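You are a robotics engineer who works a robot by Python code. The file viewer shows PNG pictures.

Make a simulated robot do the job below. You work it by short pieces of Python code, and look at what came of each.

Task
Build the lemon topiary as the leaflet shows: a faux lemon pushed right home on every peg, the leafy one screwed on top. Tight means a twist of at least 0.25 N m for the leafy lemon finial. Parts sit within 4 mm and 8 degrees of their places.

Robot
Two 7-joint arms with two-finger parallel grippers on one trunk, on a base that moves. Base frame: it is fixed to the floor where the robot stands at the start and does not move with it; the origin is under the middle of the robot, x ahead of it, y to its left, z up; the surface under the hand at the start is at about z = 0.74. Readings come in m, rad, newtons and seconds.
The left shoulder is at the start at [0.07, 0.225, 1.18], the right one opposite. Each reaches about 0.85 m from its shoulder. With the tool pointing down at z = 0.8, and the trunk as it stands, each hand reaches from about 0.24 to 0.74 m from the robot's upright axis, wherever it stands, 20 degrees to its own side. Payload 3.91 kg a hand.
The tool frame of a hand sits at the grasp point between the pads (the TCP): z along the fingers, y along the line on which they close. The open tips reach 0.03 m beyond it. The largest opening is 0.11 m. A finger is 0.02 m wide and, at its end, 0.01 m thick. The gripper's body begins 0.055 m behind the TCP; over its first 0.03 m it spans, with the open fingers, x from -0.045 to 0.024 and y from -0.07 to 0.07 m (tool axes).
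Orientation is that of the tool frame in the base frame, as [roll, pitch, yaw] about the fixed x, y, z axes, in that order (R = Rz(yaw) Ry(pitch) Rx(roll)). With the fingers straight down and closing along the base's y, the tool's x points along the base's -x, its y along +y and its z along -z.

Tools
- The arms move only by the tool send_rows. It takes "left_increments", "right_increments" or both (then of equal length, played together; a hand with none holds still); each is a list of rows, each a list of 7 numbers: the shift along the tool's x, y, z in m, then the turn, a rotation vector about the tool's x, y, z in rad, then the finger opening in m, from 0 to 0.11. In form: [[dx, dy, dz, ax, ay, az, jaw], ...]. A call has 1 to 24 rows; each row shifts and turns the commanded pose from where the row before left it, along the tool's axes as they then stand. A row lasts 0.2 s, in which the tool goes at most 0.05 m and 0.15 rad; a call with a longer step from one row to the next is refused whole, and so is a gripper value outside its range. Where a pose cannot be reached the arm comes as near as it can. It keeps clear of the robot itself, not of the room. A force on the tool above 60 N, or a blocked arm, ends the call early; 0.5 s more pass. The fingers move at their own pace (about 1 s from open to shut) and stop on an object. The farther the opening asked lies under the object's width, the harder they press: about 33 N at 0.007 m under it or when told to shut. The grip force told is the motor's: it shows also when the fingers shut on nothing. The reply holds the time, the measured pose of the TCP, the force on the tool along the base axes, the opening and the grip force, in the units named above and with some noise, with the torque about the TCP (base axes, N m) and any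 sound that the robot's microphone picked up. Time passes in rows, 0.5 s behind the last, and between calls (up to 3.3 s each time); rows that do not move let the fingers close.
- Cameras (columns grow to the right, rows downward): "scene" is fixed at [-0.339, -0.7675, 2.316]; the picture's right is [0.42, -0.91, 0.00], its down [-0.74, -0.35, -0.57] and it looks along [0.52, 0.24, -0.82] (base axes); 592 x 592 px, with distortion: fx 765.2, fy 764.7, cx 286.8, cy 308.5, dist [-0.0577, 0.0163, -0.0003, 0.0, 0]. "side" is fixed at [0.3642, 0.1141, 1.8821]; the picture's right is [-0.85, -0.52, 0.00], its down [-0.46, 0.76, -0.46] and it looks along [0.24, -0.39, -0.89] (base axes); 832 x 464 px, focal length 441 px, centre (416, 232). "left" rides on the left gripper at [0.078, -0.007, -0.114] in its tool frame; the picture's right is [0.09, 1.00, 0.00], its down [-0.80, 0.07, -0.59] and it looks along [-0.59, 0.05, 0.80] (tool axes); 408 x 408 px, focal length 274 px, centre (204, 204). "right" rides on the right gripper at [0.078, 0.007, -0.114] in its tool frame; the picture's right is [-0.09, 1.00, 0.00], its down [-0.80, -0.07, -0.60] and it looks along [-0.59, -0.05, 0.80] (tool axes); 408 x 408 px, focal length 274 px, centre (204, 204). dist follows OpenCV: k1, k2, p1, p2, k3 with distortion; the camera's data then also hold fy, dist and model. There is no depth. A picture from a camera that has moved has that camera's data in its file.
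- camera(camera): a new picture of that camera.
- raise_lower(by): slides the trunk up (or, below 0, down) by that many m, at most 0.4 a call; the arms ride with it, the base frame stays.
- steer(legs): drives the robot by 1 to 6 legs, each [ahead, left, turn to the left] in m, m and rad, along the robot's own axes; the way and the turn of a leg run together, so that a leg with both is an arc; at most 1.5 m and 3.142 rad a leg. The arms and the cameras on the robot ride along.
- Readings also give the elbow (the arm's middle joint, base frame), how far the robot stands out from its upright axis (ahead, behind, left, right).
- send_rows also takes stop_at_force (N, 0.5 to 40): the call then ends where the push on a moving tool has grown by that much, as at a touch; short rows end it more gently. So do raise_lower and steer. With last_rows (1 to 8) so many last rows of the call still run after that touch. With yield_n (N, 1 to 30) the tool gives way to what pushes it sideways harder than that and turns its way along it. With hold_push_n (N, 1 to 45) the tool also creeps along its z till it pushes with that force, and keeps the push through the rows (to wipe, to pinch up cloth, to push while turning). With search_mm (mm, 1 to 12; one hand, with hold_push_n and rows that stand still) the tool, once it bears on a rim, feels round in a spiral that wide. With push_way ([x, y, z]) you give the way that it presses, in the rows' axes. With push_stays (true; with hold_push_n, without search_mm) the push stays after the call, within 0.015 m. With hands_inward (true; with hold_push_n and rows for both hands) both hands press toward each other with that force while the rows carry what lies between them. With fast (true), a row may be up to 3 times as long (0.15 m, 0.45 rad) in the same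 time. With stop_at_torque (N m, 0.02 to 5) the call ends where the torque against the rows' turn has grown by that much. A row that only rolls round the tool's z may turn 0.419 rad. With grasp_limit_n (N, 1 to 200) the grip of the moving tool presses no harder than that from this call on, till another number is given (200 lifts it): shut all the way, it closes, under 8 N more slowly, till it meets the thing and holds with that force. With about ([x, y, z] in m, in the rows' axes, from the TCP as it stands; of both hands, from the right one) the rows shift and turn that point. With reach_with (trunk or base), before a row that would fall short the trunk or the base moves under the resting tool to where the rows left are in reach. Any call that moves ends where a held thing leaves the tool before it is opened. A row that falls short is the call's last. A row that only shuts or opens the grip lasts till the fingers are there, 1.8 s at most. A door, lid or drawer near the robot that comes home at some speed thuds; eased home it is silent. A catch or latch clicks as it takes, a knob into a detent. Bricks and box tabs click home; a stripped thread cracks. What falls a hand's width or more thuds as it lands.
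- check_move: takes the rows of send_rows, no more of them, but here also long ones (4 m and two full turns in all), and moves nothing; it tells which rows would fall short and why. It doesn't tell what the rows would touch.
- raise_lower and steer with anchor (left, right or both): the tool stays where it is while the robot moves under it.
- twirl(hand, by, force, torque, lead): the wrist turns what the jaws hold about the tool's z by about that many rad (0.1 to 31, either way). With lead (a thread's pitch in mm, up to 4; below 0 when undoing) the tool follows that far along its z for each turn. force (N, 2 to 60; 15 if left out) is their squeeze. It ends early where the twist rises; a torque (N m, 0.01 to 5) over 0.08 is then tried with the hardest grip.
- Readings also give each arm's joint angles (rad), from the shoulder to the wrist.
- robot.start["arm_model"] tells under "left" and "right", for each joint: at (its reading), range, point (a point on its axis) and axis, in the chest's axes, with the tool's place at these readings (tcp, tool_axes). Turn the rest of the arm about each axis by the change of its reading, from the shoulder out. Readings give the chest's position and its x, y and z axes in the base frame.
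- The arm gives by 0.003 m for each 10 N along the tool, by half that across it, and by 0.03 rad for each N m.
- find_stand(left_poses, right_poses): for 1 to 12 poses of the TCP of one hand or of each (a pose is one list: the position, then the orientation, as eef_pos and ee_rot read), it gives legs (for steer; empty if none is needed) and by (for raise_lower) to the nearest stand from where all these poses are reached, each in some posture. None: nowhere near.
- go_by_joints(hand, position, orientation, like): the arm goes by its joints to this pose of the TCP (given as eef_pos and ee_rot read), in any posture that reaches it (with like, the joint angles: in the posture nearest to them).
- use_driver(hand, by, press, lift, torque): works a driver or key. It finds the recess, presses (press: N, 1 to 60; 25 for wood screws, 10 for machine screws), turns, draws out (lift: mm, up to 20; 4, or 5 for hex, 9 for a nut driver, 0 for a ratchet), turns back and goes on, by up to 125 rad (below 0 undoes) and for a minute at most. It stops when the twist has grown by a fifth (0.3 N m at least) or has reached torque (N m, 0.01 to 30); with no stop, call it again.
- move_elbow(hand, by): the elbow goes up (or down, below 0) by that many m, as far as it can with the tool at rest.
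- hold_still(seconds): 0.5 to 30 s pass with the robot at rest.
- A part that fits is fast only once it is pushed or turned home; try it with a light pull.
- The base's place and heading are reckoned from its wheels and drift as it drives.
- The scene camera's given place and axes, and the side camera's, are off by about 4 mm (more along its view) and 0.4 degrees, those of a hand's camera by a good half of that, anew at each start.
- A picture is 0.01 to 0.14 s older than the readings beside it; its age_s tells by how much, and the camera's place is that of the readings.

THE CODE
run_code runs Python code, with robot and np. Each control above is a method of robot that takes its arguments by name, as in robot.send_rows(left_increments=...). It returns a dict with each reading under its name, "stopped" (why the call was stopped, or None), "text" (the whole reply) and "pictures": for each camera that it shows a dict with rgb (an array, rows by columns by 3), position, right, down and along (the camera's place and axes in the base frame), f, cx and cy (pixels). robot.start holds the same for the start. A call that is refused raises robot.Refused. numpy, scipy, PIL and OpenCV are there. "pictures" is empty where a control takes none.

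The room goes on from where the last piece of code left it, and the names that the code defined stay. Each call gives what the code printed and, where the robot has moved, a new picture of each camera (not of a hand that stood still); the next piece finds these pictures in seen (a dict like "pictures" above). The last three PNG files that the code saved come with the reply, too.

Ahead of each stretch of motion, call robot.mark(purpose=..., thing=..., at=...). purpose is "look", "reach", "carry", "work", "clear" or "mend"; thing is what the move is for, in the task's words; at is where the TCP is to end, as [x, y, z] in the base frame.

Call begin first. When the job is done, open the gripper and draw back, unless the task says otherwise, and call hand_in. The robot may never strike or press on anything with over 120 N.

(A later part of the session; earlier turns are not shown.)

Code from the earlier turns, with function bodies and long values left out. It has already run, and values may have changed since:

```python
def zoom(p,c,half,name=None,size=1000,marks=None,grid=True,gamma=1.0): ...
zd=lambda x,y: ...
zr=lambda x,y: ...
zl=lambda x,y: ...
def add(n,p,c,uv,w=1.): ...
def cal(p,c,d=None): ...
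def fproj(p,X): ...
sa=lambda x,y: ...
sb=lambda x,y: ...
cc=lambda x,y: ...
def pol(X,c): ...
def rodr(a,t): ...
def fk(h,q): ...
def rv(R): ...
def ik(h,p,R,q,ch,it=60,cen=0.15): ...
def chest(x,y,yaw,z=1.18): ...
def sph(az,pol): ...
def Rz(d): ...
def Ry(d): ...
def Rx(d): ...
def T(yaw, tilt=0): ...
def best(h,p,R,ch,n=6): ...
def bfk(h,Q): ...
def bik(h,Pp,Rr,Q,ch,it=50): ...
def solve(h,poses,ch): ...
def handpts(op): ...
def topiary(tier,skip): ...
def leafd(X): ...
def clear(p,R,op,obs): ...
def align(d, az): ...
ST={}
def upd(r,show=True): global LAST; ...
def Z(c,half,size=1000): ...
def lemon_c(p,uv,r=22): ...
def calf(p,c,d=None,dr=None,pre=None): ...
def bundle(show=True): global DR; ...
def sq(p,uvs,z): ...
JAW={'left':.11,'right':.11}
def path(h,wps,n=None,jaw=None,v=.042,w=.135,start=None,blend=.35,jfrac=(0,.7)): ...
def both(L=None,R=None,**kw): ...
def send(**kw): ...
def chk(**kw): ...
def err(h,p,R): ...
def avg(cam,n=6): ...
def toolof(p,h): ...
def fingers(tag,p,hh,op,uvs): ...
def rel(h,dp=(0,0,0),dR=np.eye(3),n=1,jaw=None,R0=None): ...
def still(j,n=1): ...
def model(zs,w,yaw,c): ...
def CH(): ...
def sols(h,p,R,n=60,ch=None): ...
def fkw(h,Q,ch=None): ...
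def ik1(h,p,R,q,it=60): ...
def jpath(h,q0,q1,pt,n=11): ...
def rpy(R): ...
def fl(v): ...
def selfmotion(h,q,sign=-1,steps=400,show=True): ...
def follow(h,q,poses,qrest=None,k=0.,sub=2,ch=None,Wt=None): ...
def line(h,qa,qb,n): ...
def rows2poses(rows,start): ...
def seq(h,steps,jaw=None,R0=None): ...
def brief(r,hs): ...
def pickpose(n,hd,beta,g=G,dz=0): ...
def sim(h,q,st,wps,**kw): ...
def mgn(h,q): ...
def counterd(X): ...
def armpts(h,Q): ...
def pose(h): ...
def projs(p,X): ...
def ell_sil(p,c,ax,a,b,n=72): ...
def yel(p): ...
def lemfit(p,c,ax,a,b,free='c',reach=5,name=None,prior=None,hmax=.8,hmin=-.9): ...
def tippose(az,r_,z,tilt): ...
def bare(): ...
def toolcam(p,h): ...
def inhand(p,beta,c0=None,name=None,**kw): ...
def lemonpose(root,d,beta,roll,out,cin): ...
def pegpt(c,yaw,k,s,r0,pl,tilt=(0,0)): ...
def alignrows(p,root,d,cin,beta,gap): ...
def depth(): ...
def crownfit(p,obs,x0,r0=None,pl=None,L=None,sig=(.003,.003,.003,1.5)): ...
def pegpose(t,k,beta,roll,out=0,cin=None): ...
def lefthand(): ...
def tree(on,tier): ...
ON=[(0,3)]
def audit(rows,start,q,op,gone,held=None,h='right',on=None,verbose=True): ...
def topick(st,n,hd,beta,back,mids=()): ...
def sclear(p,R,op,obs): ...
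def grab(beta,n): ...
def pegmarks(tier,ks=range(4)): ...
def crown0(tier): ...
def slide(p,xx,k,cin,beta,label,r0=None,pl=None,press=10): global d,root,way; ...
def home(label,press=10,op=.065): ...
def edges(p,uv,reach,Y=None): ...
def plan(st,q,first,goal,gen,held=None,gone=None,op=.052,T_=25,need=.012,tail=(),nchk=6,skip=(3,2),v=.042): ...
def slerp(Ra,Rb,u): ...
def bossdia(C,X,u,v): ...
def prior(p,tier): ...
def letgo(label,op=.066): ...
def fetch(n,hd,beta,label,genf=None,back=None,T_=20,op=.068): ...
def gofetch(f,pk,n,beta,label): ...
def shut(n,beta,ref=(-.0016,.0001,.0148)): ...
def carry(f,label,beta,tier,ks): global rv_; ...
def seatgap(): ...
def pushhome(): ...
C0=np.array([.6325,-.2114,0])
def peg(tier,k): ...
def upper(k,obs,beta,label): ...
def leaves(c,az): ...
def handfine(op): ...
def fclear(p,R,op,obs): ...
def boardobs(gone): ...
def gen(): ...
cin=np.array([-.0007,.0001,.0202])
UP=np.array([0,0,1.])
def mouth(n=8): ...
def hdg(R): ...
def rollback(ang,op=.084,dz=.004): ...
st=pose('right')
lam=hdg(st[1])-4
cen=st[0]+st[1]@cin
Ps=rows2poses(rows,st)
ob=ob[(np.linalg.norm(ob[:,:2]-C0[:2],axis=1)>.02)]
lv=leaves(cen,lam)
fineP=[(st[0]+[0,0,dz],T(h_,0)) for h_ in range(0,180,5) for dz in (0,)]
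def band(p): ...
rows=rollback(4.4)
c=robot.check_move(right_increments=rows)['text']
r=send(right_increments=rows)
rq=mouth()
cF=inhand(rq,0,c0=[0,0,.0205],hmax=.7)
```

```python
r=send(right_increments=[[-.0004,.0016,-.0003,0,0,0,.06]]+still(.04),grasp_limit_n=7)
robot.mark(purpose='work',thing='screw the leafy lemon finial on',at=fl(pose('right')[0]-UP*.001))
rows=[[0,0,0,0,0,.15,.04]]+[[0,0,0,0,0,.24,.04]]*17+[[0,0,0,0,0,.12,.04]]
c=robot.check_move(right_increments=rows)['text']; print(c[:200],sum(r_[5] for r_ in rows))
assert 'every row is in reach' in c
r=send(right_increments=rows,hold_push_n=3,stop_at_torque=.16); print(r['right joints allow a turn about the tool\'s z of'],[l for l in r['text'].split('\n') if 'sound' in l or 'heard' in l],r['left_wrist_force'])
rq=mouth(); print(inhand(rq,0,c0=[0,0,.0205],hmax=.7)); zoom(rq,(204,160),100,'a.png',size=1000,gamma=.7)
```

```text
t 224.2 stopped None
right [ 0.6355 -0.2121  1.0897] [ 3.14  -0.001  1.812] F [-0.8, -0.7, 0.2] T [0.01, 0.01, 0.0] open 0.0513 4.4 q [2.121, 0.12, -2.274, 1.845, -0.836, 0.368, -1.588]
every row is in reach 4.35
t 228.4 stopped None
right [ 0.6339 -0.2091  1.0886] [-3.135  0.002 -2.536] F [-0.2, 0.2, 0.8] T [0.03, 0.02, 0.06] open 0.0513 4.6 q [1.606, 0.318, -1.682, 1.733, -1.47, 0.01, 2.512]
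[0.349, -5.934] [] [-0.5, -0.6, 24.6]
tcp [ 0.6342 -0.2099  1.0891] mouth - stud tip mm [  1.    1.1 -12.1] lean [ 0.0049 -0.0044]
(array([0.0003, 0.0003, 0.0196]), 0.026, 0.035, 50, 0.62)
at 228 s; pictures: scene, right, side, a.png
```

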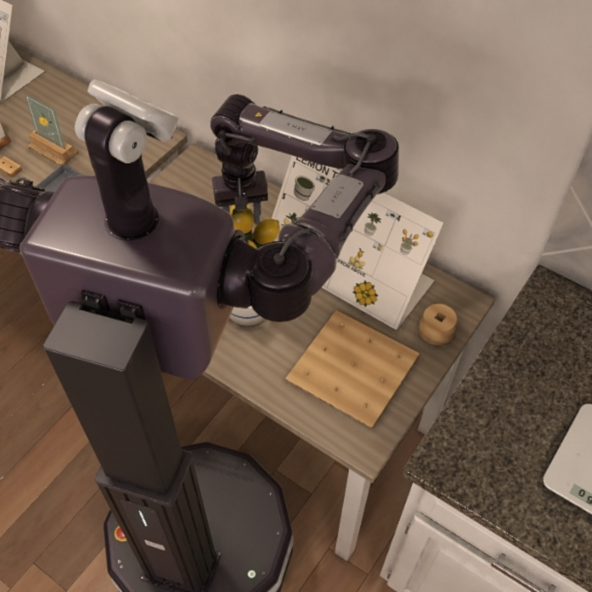

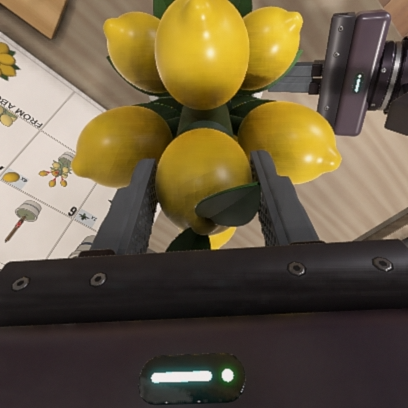

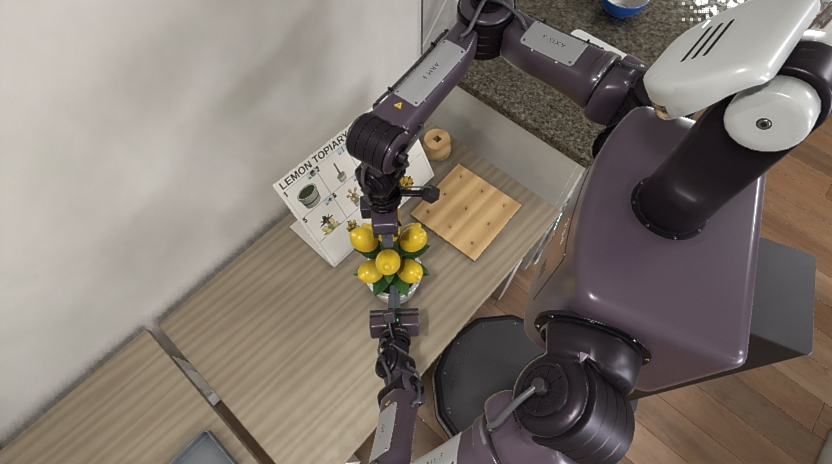

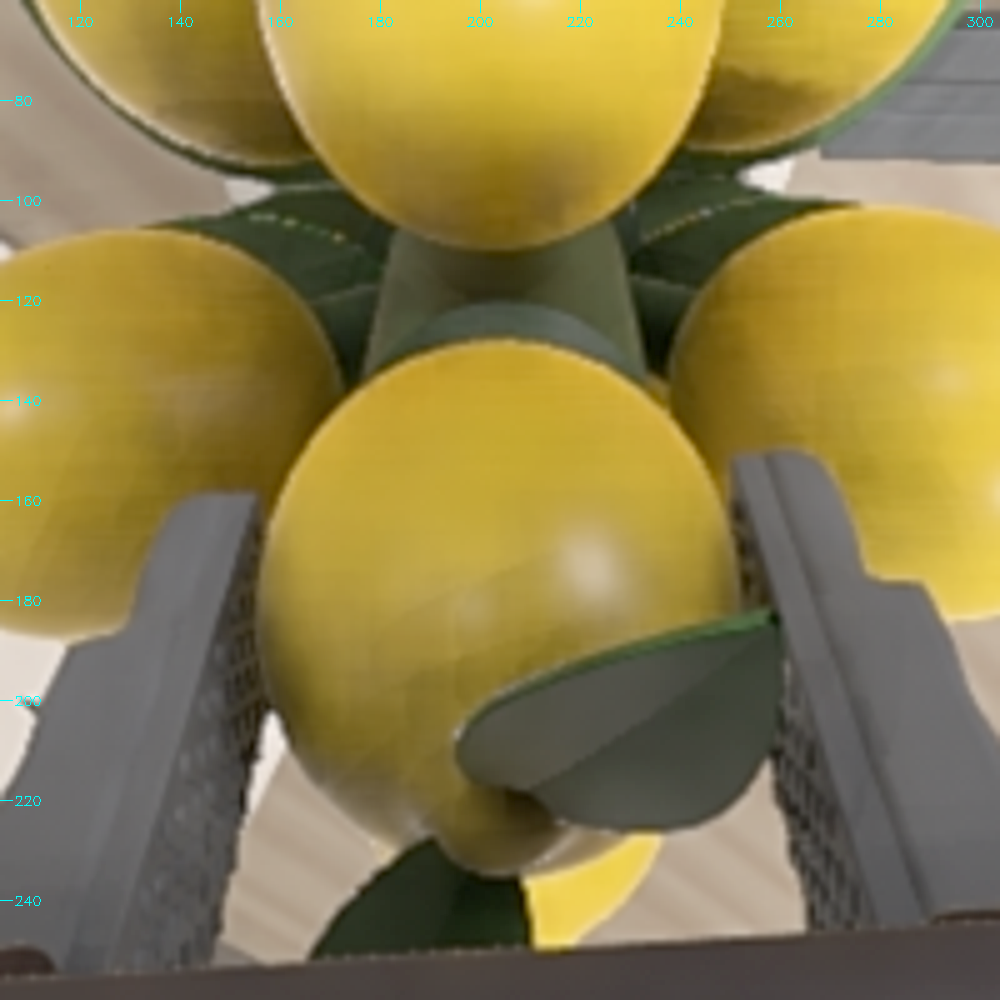

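```python
rows=rollback(5.45); c=robot.check_move(right_increments=rows)['text']; assert 'every row is in reach' in c
robot.mark(purpose='work',thing='screw the leafy lemon finial on (new grip)',at=fl(pose('right')[0]))
r=send(right_increments=rows); print(r['right joints allow a turn about the tool\'s z of'])
rq=mouth(); cF=inhand(rq,0,c0=[0,0,.0205],hmax=.7); print(cF); zoom(rq,(204,160),100,'a.png',size=1000,gamma=.7)
sh=cF[0]-[-.0003,.0003,.0196]; assert np.abs(sh).max()<.005
r=send(right_increments=[fl(np.r_[sh*.8,0,0,0,.06])]+still(.04),grasp_limit_n=9)
robot.mark(purpose='work',thing='screw the leafy lemon finial on',at=fl(pose('right')[0]-UP*.001))
rows=[[0,0,0,0,0,.15,.04]]+[[0,0,0,0,0,.235,.04]]*22+[[0,0,0,0,0,.12,.04]]
c=robot.check_move(right_increments=rows)['text']; print(c[:200],sum(r_[5] for r_ in rows))
assert 'every row is in reach' in c
r=send(right_increments=rows,hold_push_n=3,stop_at_torque=.16); print(r['right joints allow a turn about the tool\'s z of'],[l for l in r['text'].split('\n') if 'sound' in l or 'heard' in l],r['left_wrist_force'])
rq=mouth(); print(inhand(rq,0,c0=[0,0,.0205],hmax=.7)); zoom(rq,(204,160),100,'b.png',size=1000,gamma=.7)
```

```text
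t 232.6 stopped None
right [ 0.6334 -0.2093  1.0891] [3.14  0.008 2.913] F [0.3, 0.5, 0.2] T [-0.01, 0.01, -0.01] open 0.0839 0.0 q [2.187, 0.063, -2.354, 1.861, -0.723, 0.4, -2.632]
[5.934, -0.524]
tcp [ 0.634  -0.2106  1.0896] mouth - stud tip mm [  1.1   0.  -11.6] lean [0.0067 0.    ]
(array([ 0.0014, -0.0003,  0.0188]), 0.026, 0.035, 57, 0.76)
t 235.5 stopped None
right [ 0.6336 -0.2106  1.09  ] [-3.139  0.005  2.914] F [-0.7, 1.0, 0.3] T [0.09, -0.03, 0.0] open 0.0518 8.5 q [2.189, 0.065, -2.351, 1.864, -0.724, 0.401, -2.628]
every row is in reach 5.4399999999999995
t 240.8 stopped None
right [ 0.6326 -0.2106  1.0888] [-3.137  0.001 -2.525] F [0.0, -0.6, 0.9] T [0.06, 0.03, -0.01] open 0.0518 9.0 q [1.593, 0.325, -1.667, 1.742, -1.482, 0.0, 2.501]
[0.349, -5.934] [] [-1.0, 0.8, 24.8]
tcp [ 0.6327 -0.2108  1.0901] mouth - stud tip mm [ -0.6   0.2 -11.1] lean [ 0.002  -0.0033]
(array([0.0003, 0.0002, 0.0206]), 0.026, 0.035, 61, 0.7)
at 241 s; pictures: scene, side, a.png, b.png
```

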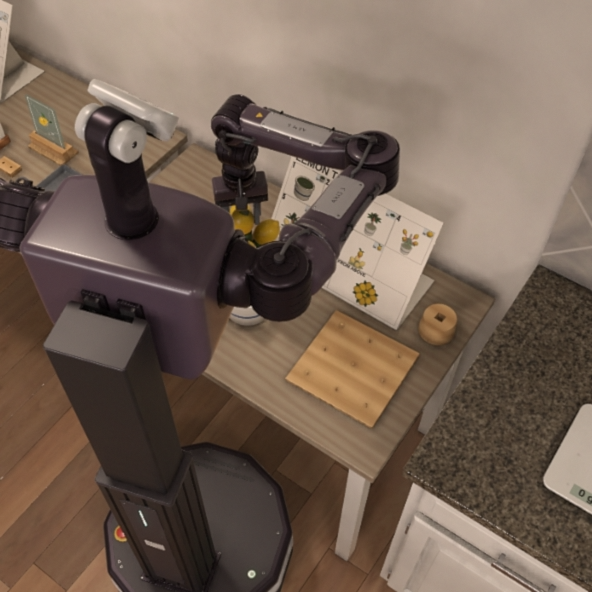

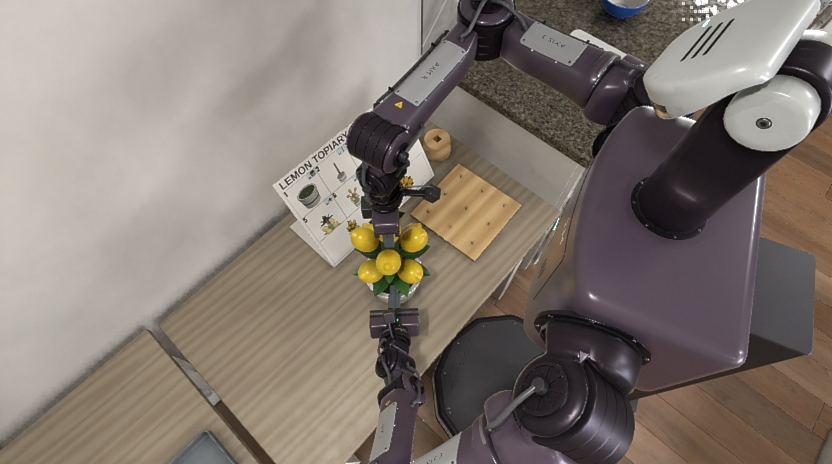

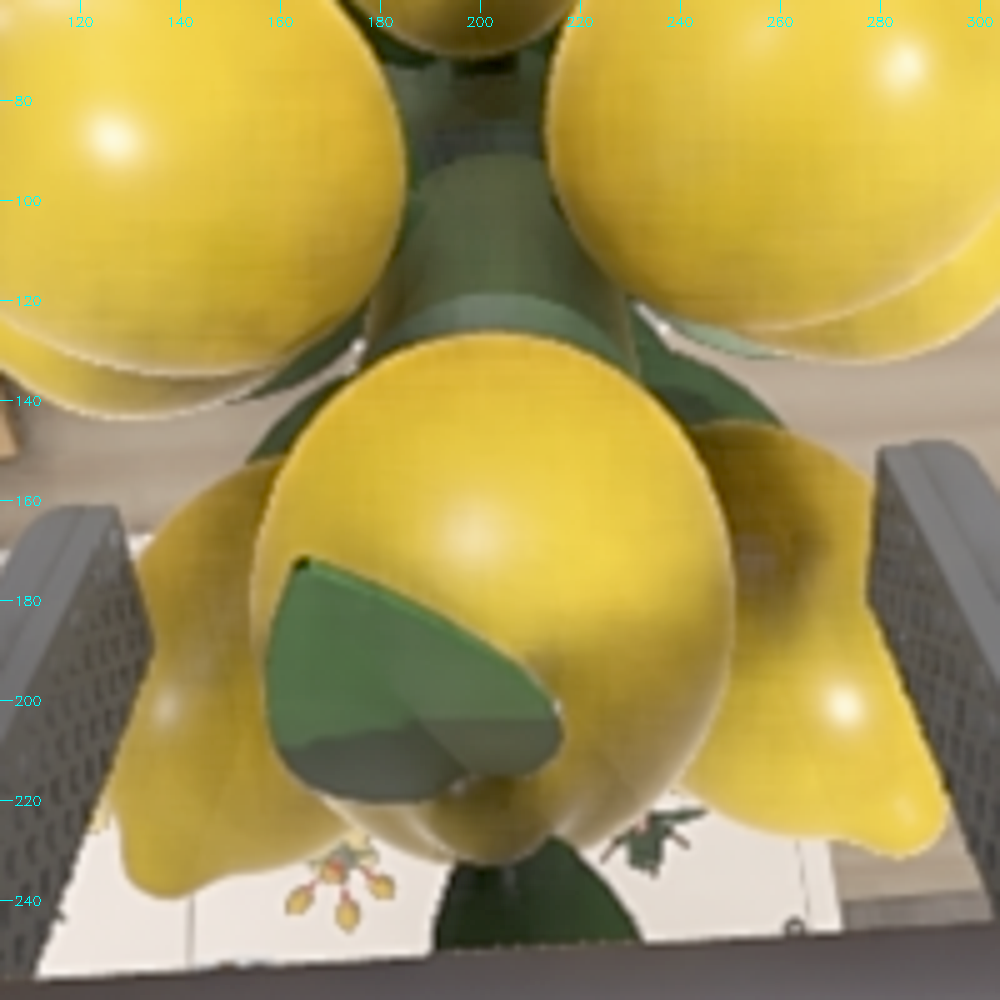

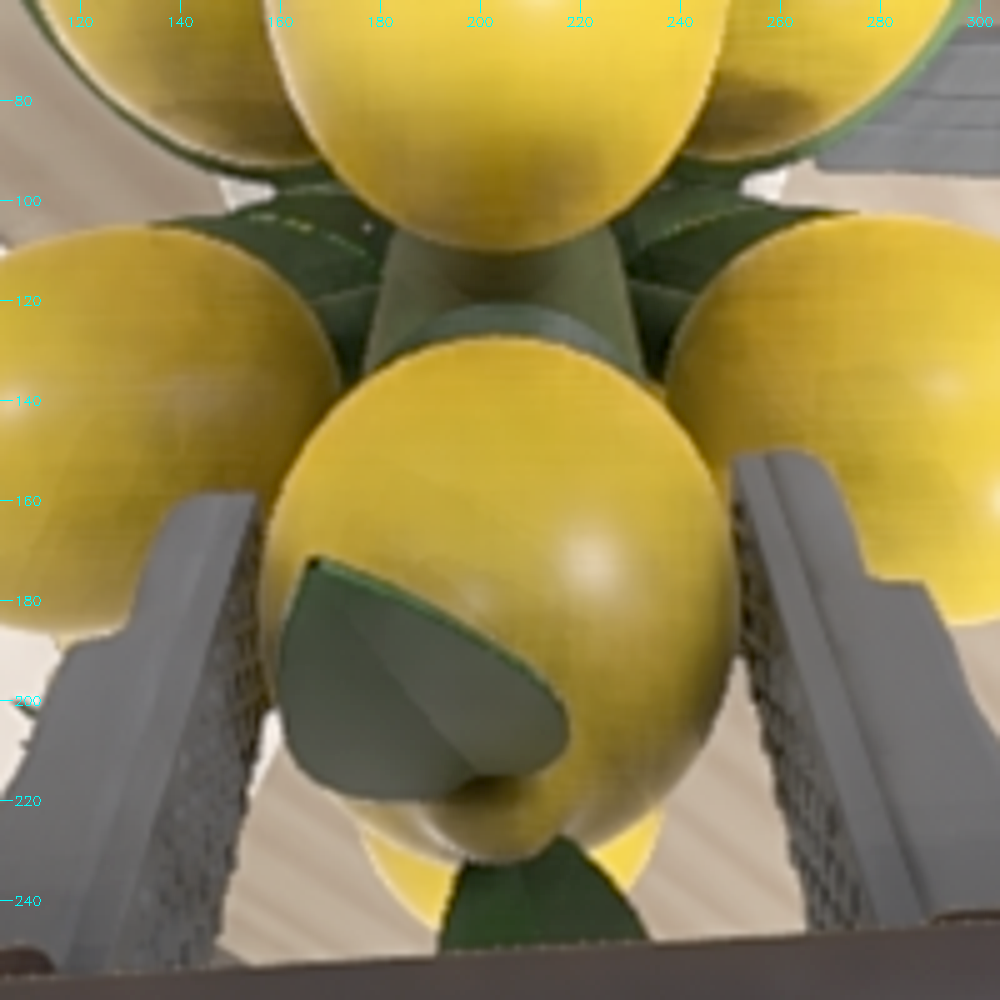

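```python
def stroke(back,fwd,lim=9):
    global rq,r
    rows=rollback(back); c=robot.check_move(right_increments=rows)['text']; assert 'every row is in reach' in c,c
    robot.mark(purpose='work',thing='screw the leafy lemon finial on (new grip)',at=fl(pose('right')[0]))
    r=send(right_increments=rows); assert not r['stopped']
    rq=mouth(); cF=inhand(rq,0,c0=[0,0,.0205],hmax=.7); print(cF); zoom(rq,(204,160),100,'a.png',size=1000,gamma=.7)
    sh=cF[0]-[-.0003,.0003,.0196]; assert np.abs(sh).max()<.005
    r=send(right_increments=[fl(np.r_[sh*.8,0,0,0,.06])]+still(.04),grasp_limit_n=lim)
    robot.mark(purpose='work',thing='screw the leafy lemon finial on',at=fl(pose('right')[0]-UP*.001))
    n=int(np.ceil((fwd-.27)/.24)); rows=[[0,0,0,0,0,.15,.04]]+[[0,0,0,0,0,(fwd-.27)/n,.04]]*n+[[0,0,0,0,0,.12,.04]]
    c=robot.check_move(right_increments=rows)['text']; assert 'every row is in reach' in c,c
    r=send(right_increments=rows,hold_push_n=3,stop_at_torque=.16); print(r['right joints allow a turn about the tool\'s z of'],[l for l in r['text'].split('\n') if 'sound' in l or 'heard' in l],r['left_wrist_force'])
    rq=mouth(); print(inhand(rq,0,c0=[0,0,.0205],hmax=.7)); zoom(rq,(204,160),100,'b.png',size=1000,gamma=.7)
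stroke(4.05,4.05)
```

```text
t 244.5 stopped None
right [ 0.6331 -0.2106  1.0884] [3.137 0.003 1.532] F [0.2, 0.9, 0.4] T [-0.03, -0.02, 0.02] open 0.0837 0.0 q [2.063, 0.155, -2.211, 1.838, -0.92, 0.328, -1.34]
tcp [ 0.6316 -0.2118  1.0895] mouth - stud tip mm [ -2.2  -2.  -11.7] lean [ 0.0023 -0.0032]
(array([0.0002, 0.0009, 0.0205]), 0.026, 0.035, 51, 0.51)
t 247.7 stopped None
right [ 0.6342 -0.2103  1.0885] [ 3.135 -0.001  1.52 ] F [0.0, 0.1, 0.3] T [0.03, 0.03, -0.01] open 0.0509 7.1 q [2.059, 0.159, -2.211, 1.836, -0.922, 0.325, -1.335]
t 251.8 stopped None
right [ 0.634  -0.2117  1.088 ] [-3.134  0.008 -2.53 ] F [0.0, -1.0, 2.5] T [-0.03, 0.03, 0.05] open 0.0509 7.5 q [1.59, 0.319, -1.67, 1.737, -1.477, -0.009, 2.505]
[0.524, -5.934] [] [-1.3, 0.4, 25.9]
tcp [ 0.6328 -0.2105  1.0884] mouth - stud tip mm [ -0.3   0.5 -12.8] lean [ 0.0082 -0.0034]
(array([0.0004, 0.0003, 0.0202]), 0.026, 0.035, 49, 0.6)
at 252 s; pictures: scene, side, a.png, b.png
```

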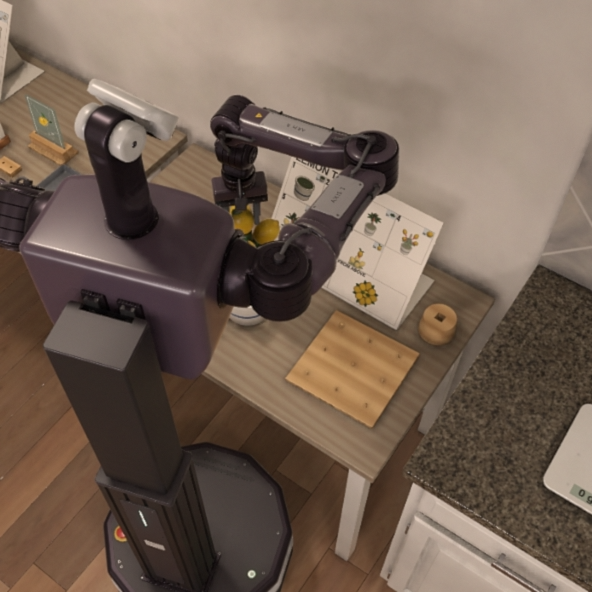

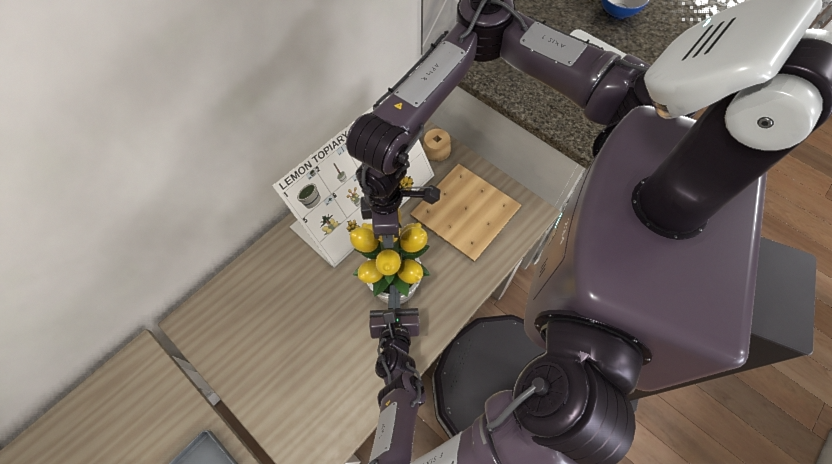

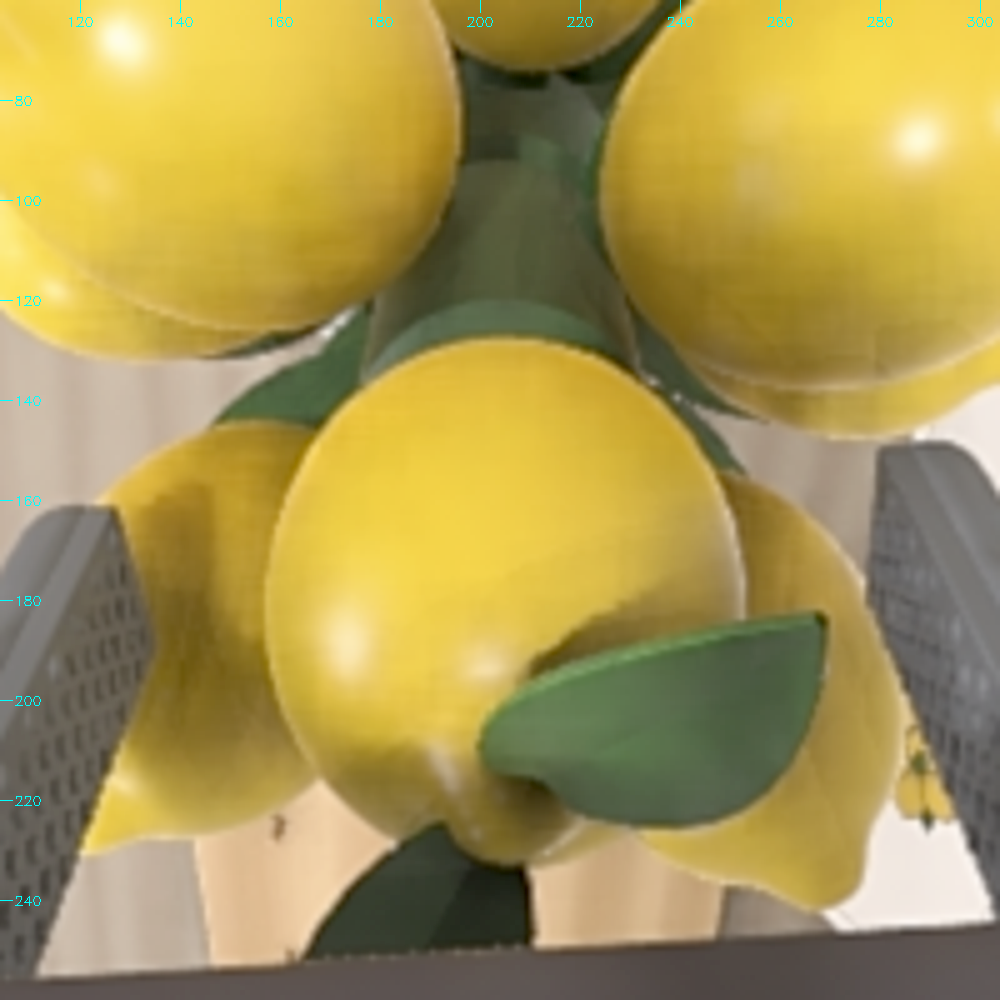

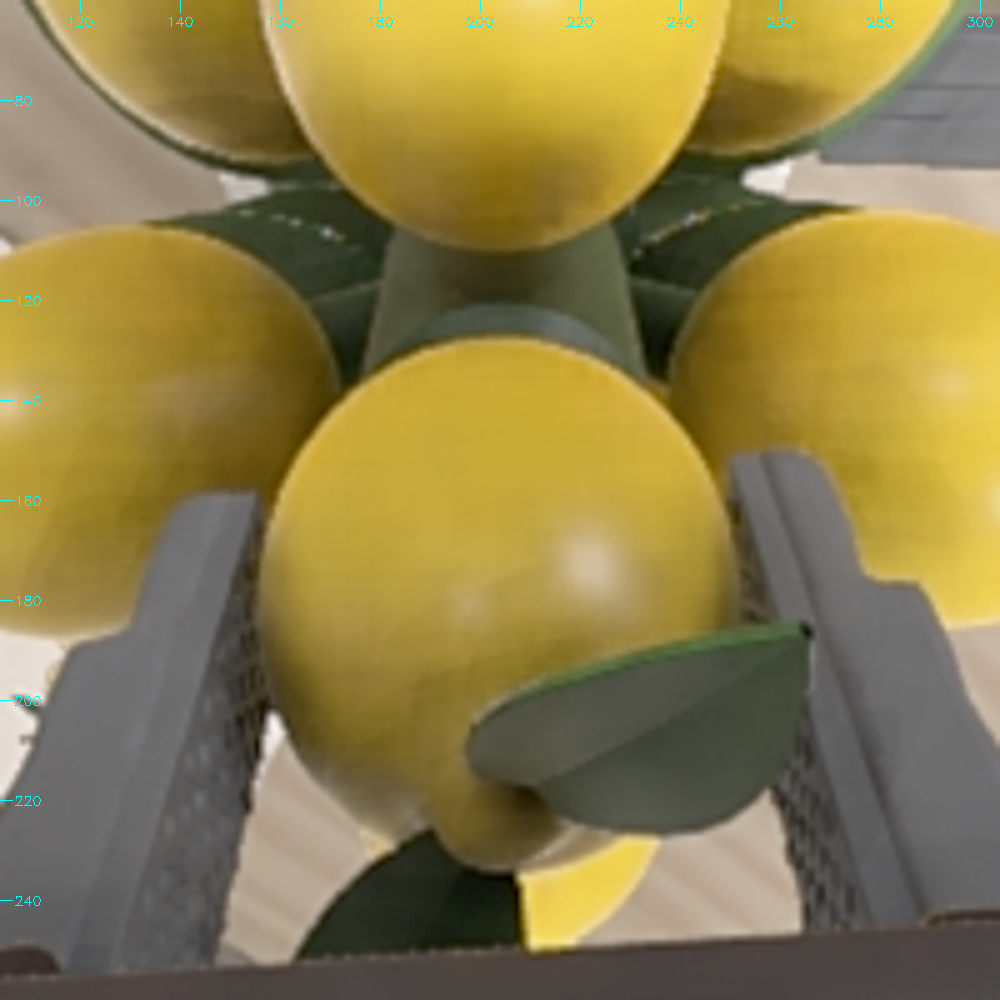

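```python
stroke(5.5,5.5)
```

```text
t 256.9 stopped None
right [ 0.6328 -0.2091  1.085 ] [3.139 0.003 2.972] F [-0.4, 0.3, -0.5] T [-0.01, 0.0, -0.05] open 0.0842 0.0 q [2.162, 0.066, -2.346, 1.854, -0.73, 0.384, -2.695]
tcp [ 0.6318 -0.2085  1.0847] mouth - stud tip mm [ -1.3   2.3 -16.5] lean [0.0042 0.0024]
(array([ 0.0003, -0.0016,  0.0164]), 0.026, 0.035, 54, 0.51)
t 259.8 stopped None
right [ 0.6313 -0.2098  1.0863] [-3.138  0.006  2.97 ] F [0.9, -0.9, 0.1] T [-0.11, 0.04, 0.02] open 0.0511 8.5 q [2.169, 0.066, -2.344, 1.859, -0.737, 0.387, -2.691]
t 261.3 stopped stopped in row 5 (right hand): the torque grew by the amount asked; the commanded pose is now the measured one
right [ 0.6313 -0.2099  1.0862] [3.138 0.002 2.208] F [0.5, 0.4, -0.6] T [0.03, -0.06, -0.04] open 0.0516 7.5 q [2.072, 0.145, -2.231, 1.841, -0.895, 0.328, -2.005]
[5.236, -1.222] [] [-0.4, -0.1, 24.7]
tcp [ 0.6313 -0.2121  1.0886] mouth - stud tip mm [ -1.9  -2.  -12.6] lean [ 0.006  -0.0011]
(array([-0.0011,  0.0003,  0.0198]), 0.026, 0.035, 58, 0.7)
at 261 s; pictures: scene, right, side, a.png, b.png
```

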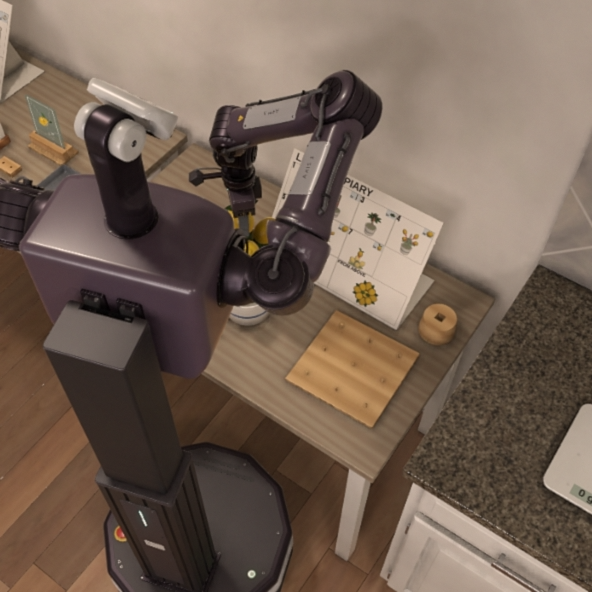

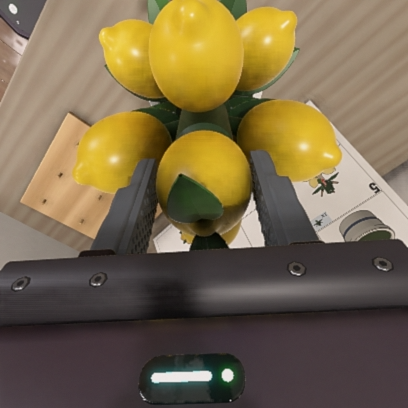

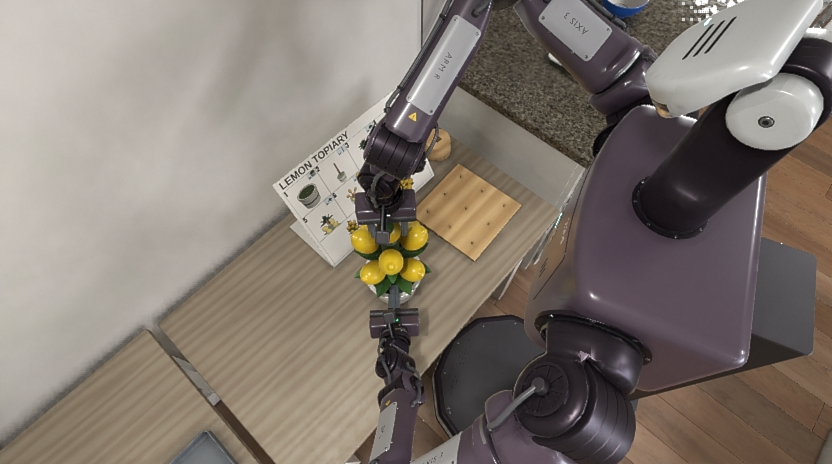

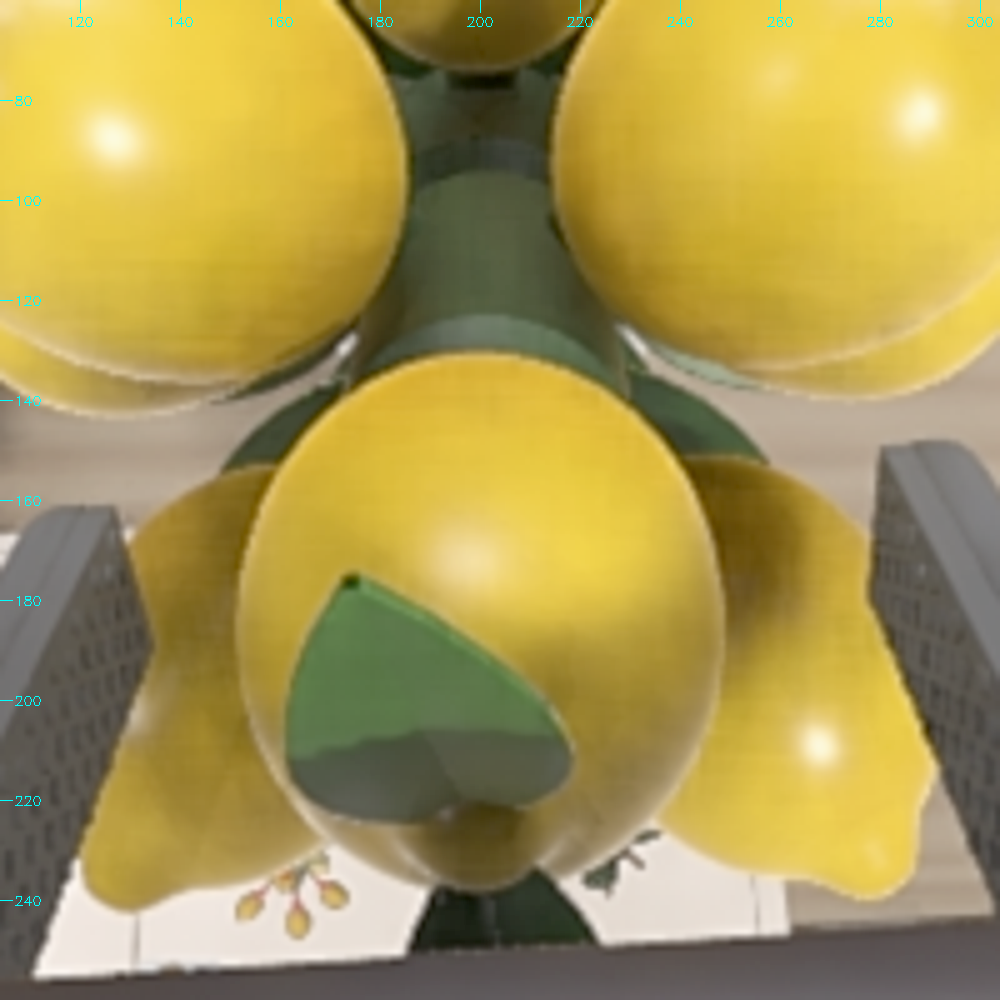

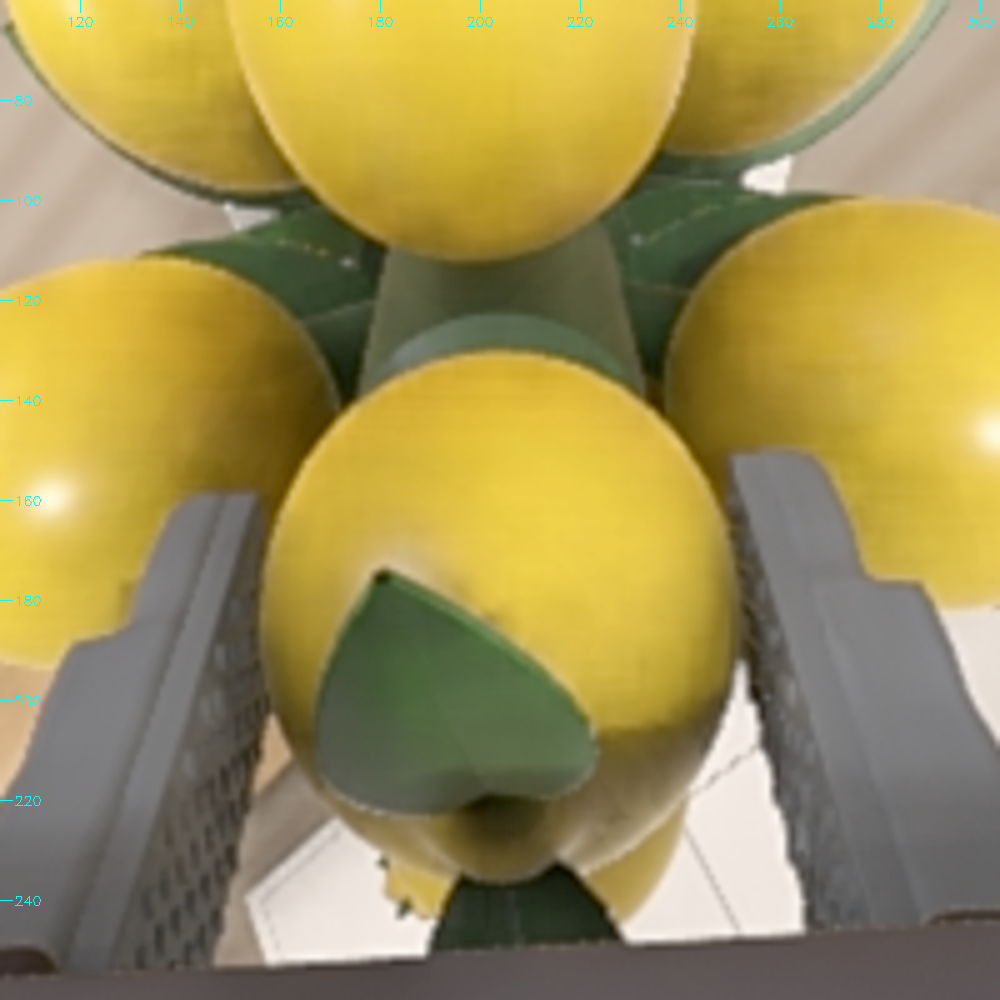

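```python
robot.mark(purpose='work',thing='tighten the leafy lemon finial',at=fl(pose('right')[0]))
h0=hdg(pose('right')[1])
r=send(right_increments=still(.04,2)+[[0,0,0,0,0,.03,.04]]*18+still(.04,4),stop_at_torque=.38,grasp_limit_n=18); print(r['text']); print('turned',h0-hdg(pose('right')[1]))
rq=mouth(); zoom(rq,(204,160),100,'b.png',size=1000,gamma=.7)
```

```text
t 264.8 stopped stopped in row 10 (right hand): the torque grew by the amount asked; the commanded pose is now the measured one
right [ 0.6311 -0.2102  1.0862] [3.133 0.001 2.007] F [1.2, 0.9, -0.4] T [0.02, -0.02, 0.04] open 0.0509 15.8 q [2.046, 0.166, -2.199, 1.84, -0.934, 0.309, -1.82]
clock: 264.8
left_eef_pos: [0.5897, -0.1492, 0.8605]
left_ee_rot: [-3.134, -1.186, -0.975]
left_wrist_force: [-1.7, -0.6, 24.2]
left_still pressing with: 25
left_wrist_torque: [-0.36, -0.3, -0.01]
left_opening: 0.0
left_finger_force: 26.1
left_joint angles: [0.712, 0.742, -1.962, 1.494, 0.473, 0.213, -2.271]
left_elbow: [0.3686, 0.1956, 1.1962]
right_eef_pos: [0.6311, -0.2102, 1.0862]
right_ee_rot: [3.133, 0.001, 2.007]
right_wrist_force: [1.2, 0.9, -0.4]
right_wrist_torque: [0.02, -0.02, 0.04]
right_opening: 0.0509
right_finger_force: 15.8
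right_joint angles: [2.046, 0.166, -2.199, 1.84, -0.934, 0.309, -1.82]
right_elbow: [0.5756, -0.4543, 1.5041]
right joints allow a turn about the tool's z of: [4.887, -1.396]
trunk travel left (down, up): [-0.873, 0.067]
robot x, y, heading: [0.2045, -0.2418, 0.13]
stands out: [0.487, 0.265, 0.493, 0.325]
chest position: [0.2086, -0.2402, 1.3775]
chest axes: [[0.9916, 0.129, -0.0016], [-0.129, 0.9916, -0.0009], [0.0015, 0.0011, 1.0]]
stopped in row 10 (right hand): the torque grew by the amount asked; the commanded pose is now the measured one
turned 11.539852443548298
tcp [ 0.6306 -0.2107  1.0875] mouth - stud tip mm [ -2.7  -0.5 -13.7] lean [0.0057 0.0018]
at 265 s; pictures: scene, right, side, b.png
```

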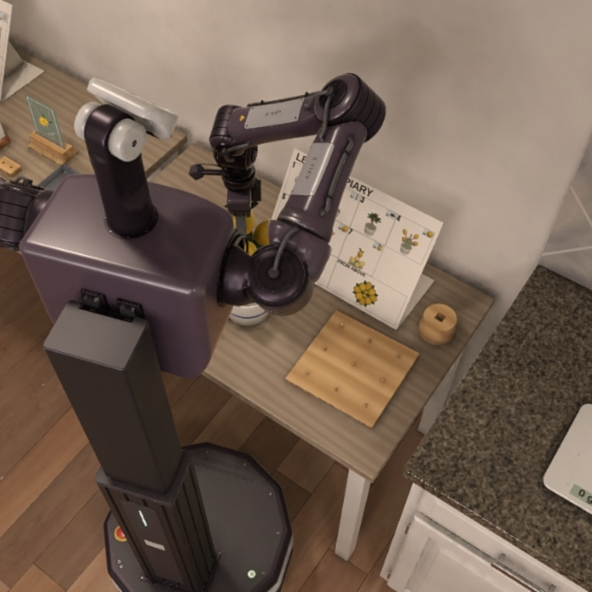

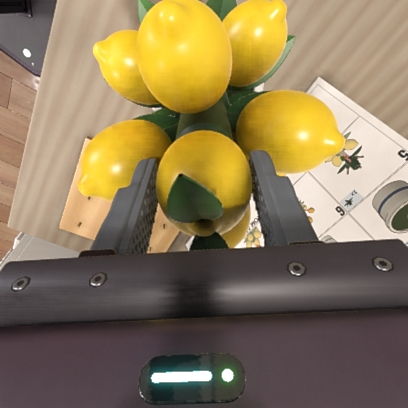

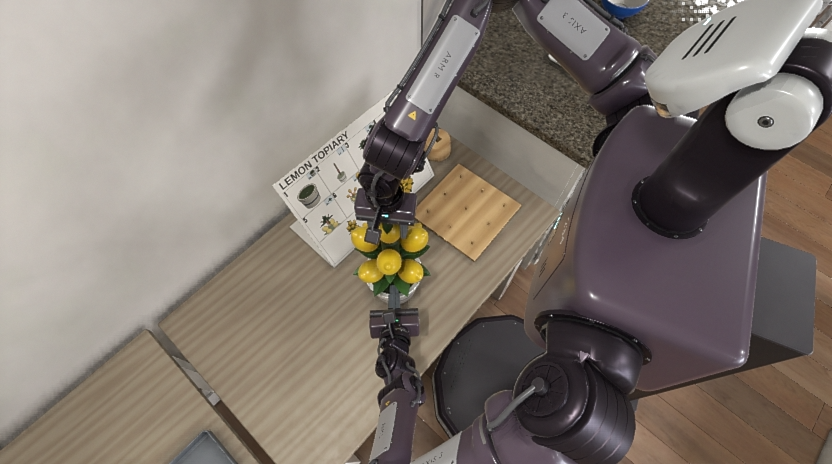

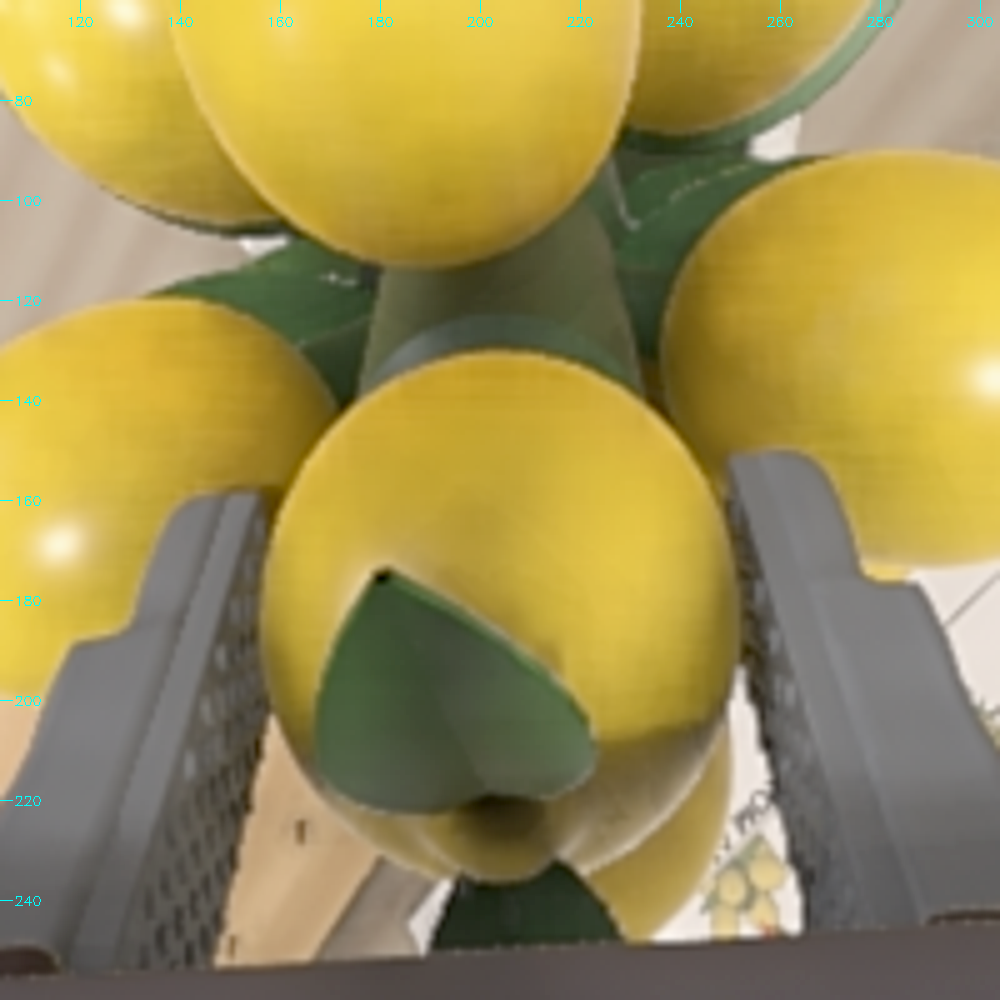

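```python
h0=hdg(pose('right')[1])
r=send(right_increments=[[0,0,0,0,0,.025,.04]]+still(.04,5)); print('turned',h0-hdg(pose('right')[1]),[l for l in r['text'].split('\n') if 'torque' in l or 'sound' in l or 'mean' in l])
```

```text
t 266.1 stopped None
right [ 0.6318 -0.2099  1.0862] [3.139 0.002 1.989] F [0.9, 0.8, 0.1] T [-0.02, 0.08, 0.23] open 0.0509 15.9 q [2.042, 0.166, -2.197, 1.834, -0.937, 0.312, -1.806]
turned 1.0423973939906972 ['left_mean force: [-0.91, -0.22, 24.76]', 'left_wrist_torque: [-0.37, -0.26, -0.03]', 'right_mean force: [0.19, 0.73, 0.34]', 'right_wrist_torque: [-0.02, 0.08, 0.23]']
at 266 s; pictures: scene, side
```

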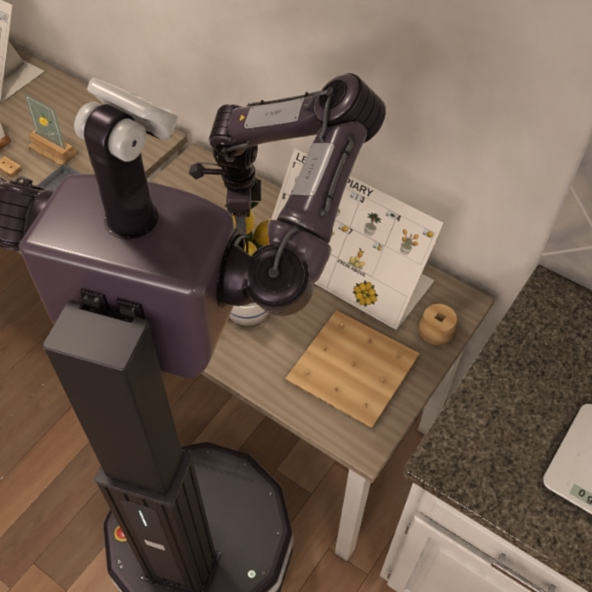

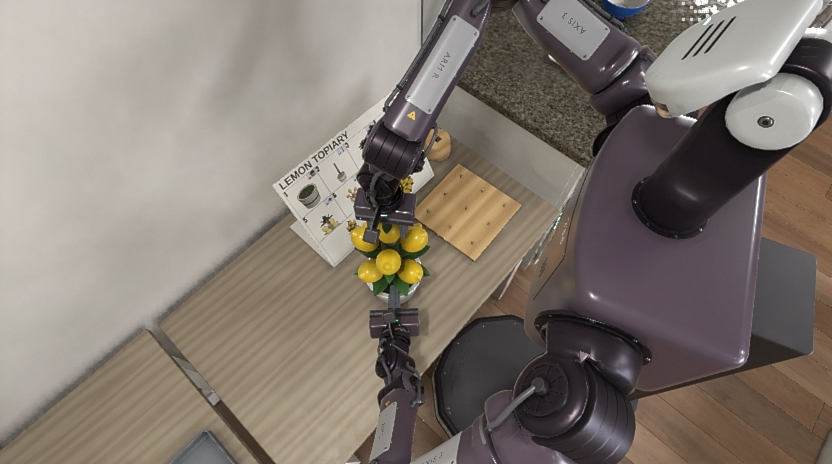

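```python
r=send(right_increments=[[0,0,0,0,0,.022,.04]]+still(.04,5)); print('turned',h0-hdg(pose('right')[1]),[l for l in r['text'].split('\n') if 'torque' in l or 'sound' in l or 'mean' in l])
print([robot.hold_still(seconds=.5)['right_wrist_torque'] for _ in range(3)])
```

```text
t 267.4 stopped None
right [ 0.6316 -0.21    1.0862] [3.136 0.003 1.97 ] F [1.5, 1.1, 0.1] T [0.05, 0.02, 0.31] open 0.0509 15.6 q [2.04, 0.168, -2.194, 1.836, -0.941, 0.309, -1.789]
turned 2.026184640462205 ['left_mean force: [-1.13, -0.52, 24.71]', 'left_wrist_torque: [-0.38, -0.23, -0.02]', 'right_mean force: [1.37, 1.36, 0.61]', 'right_wrist_torque: [0.05, 0.02, 0.31]']
[[0.02, 0.0, 0.25], [0.03, -0.04, 0.23], [0.03, 0.0, 0.2]]
at 269 s; pictures: scene, side
```

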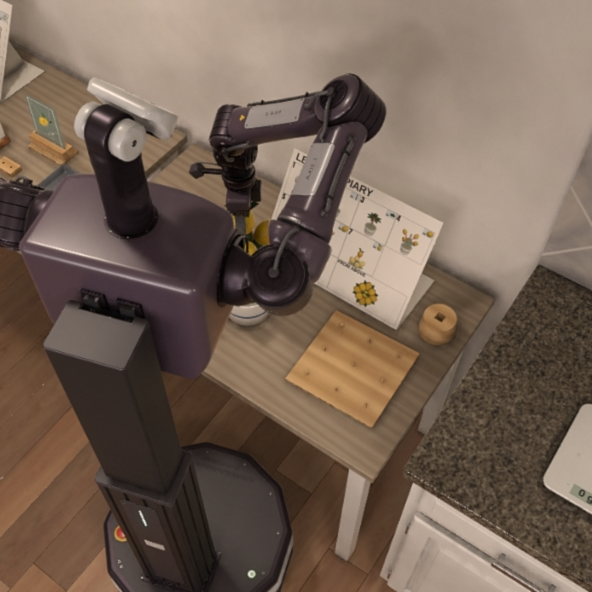

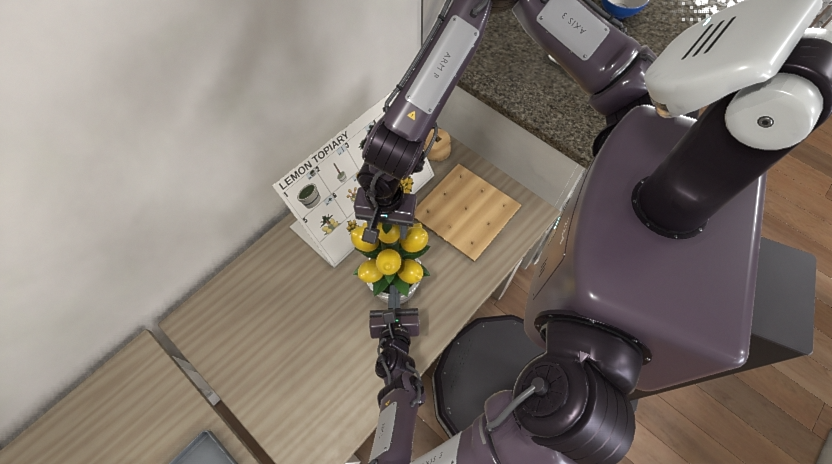

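```python
st=pose('right'); sl=pose('left'); qn=np.array(ST['right_joint angles'])
cen=st[0]+st[1]@np.array([-.001,0,.0198]); lam=hdg(st[1])+11
ob=np.vstack([tree(ON,1),leaves(cen,lam),[(*(cen+[0,0,-.004]),.026),(*(cen+[0,0,.006]),.0255),(*(cen+[0,0,.034]),.008)]])
JAW['right']=.07
endR=(np.array([.60,-.40,1.17]),T(280,0))
rowsR=path('right',[(st[0]+[0,0,.105],st[1]),endR],start=st,n=10,blend=.25)
print([round(fclear(p,R,.07,ob)*1000) for p,R in rows2poses(rowsR,st)],np.round([p[2] for p,R in rows2poses(rowsR,st)],3))
zl=sl[1][:,2]; print('left',sl[0],zl)
stepsL=[[0,0,.009],[0,0,.009],-zl*.015,-zl*.025,-zl*.03,-zl*.03,-zl*.025,-zl*.015]
rowsL=seq('left',stepsL,jaw=0.)+still(.07,2)
for r_ in rowsL[7:]: r_[6]=.07
obl=ob[ob[:,2]>.85]
print([round(sclear(p,R,r_[6],obl)*1000) for (p,R),r_ in zip(rows2poses(rowsL,sl),rowsL)],[round(sclear(p,R,r_[6],ob[ob[:,2]<.839])*1000) for (p,R),r_ in zip(rows2poses(rowsL,sl),rowsL)],rows2poses(rowsL,sl)[-1][0])
print(robot.check_move(right_increments=rowsR,left_increments=rowsL)['text'][:300])
```

```text
[9, 12, 25, 41, 34, 43, 77, 112, 133, 140] [1.094 1.116 1.152 1.186 1.187 1.182 1.177 1.173 1.171 1.17 ]
left [ 0.5897 -0.1496  0.8596] [ 0.5264 -0.7629 -0.3753]
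[23, 17, 18, 20, 29, 51, 74, 84, 84, 84] [2, 10, 14, 32, 59, 87, 111, 130, 130, 130] [ 0.516  -0.0428  0.9302]
every row is in reach
at 269 s; pictures: scene, side
```

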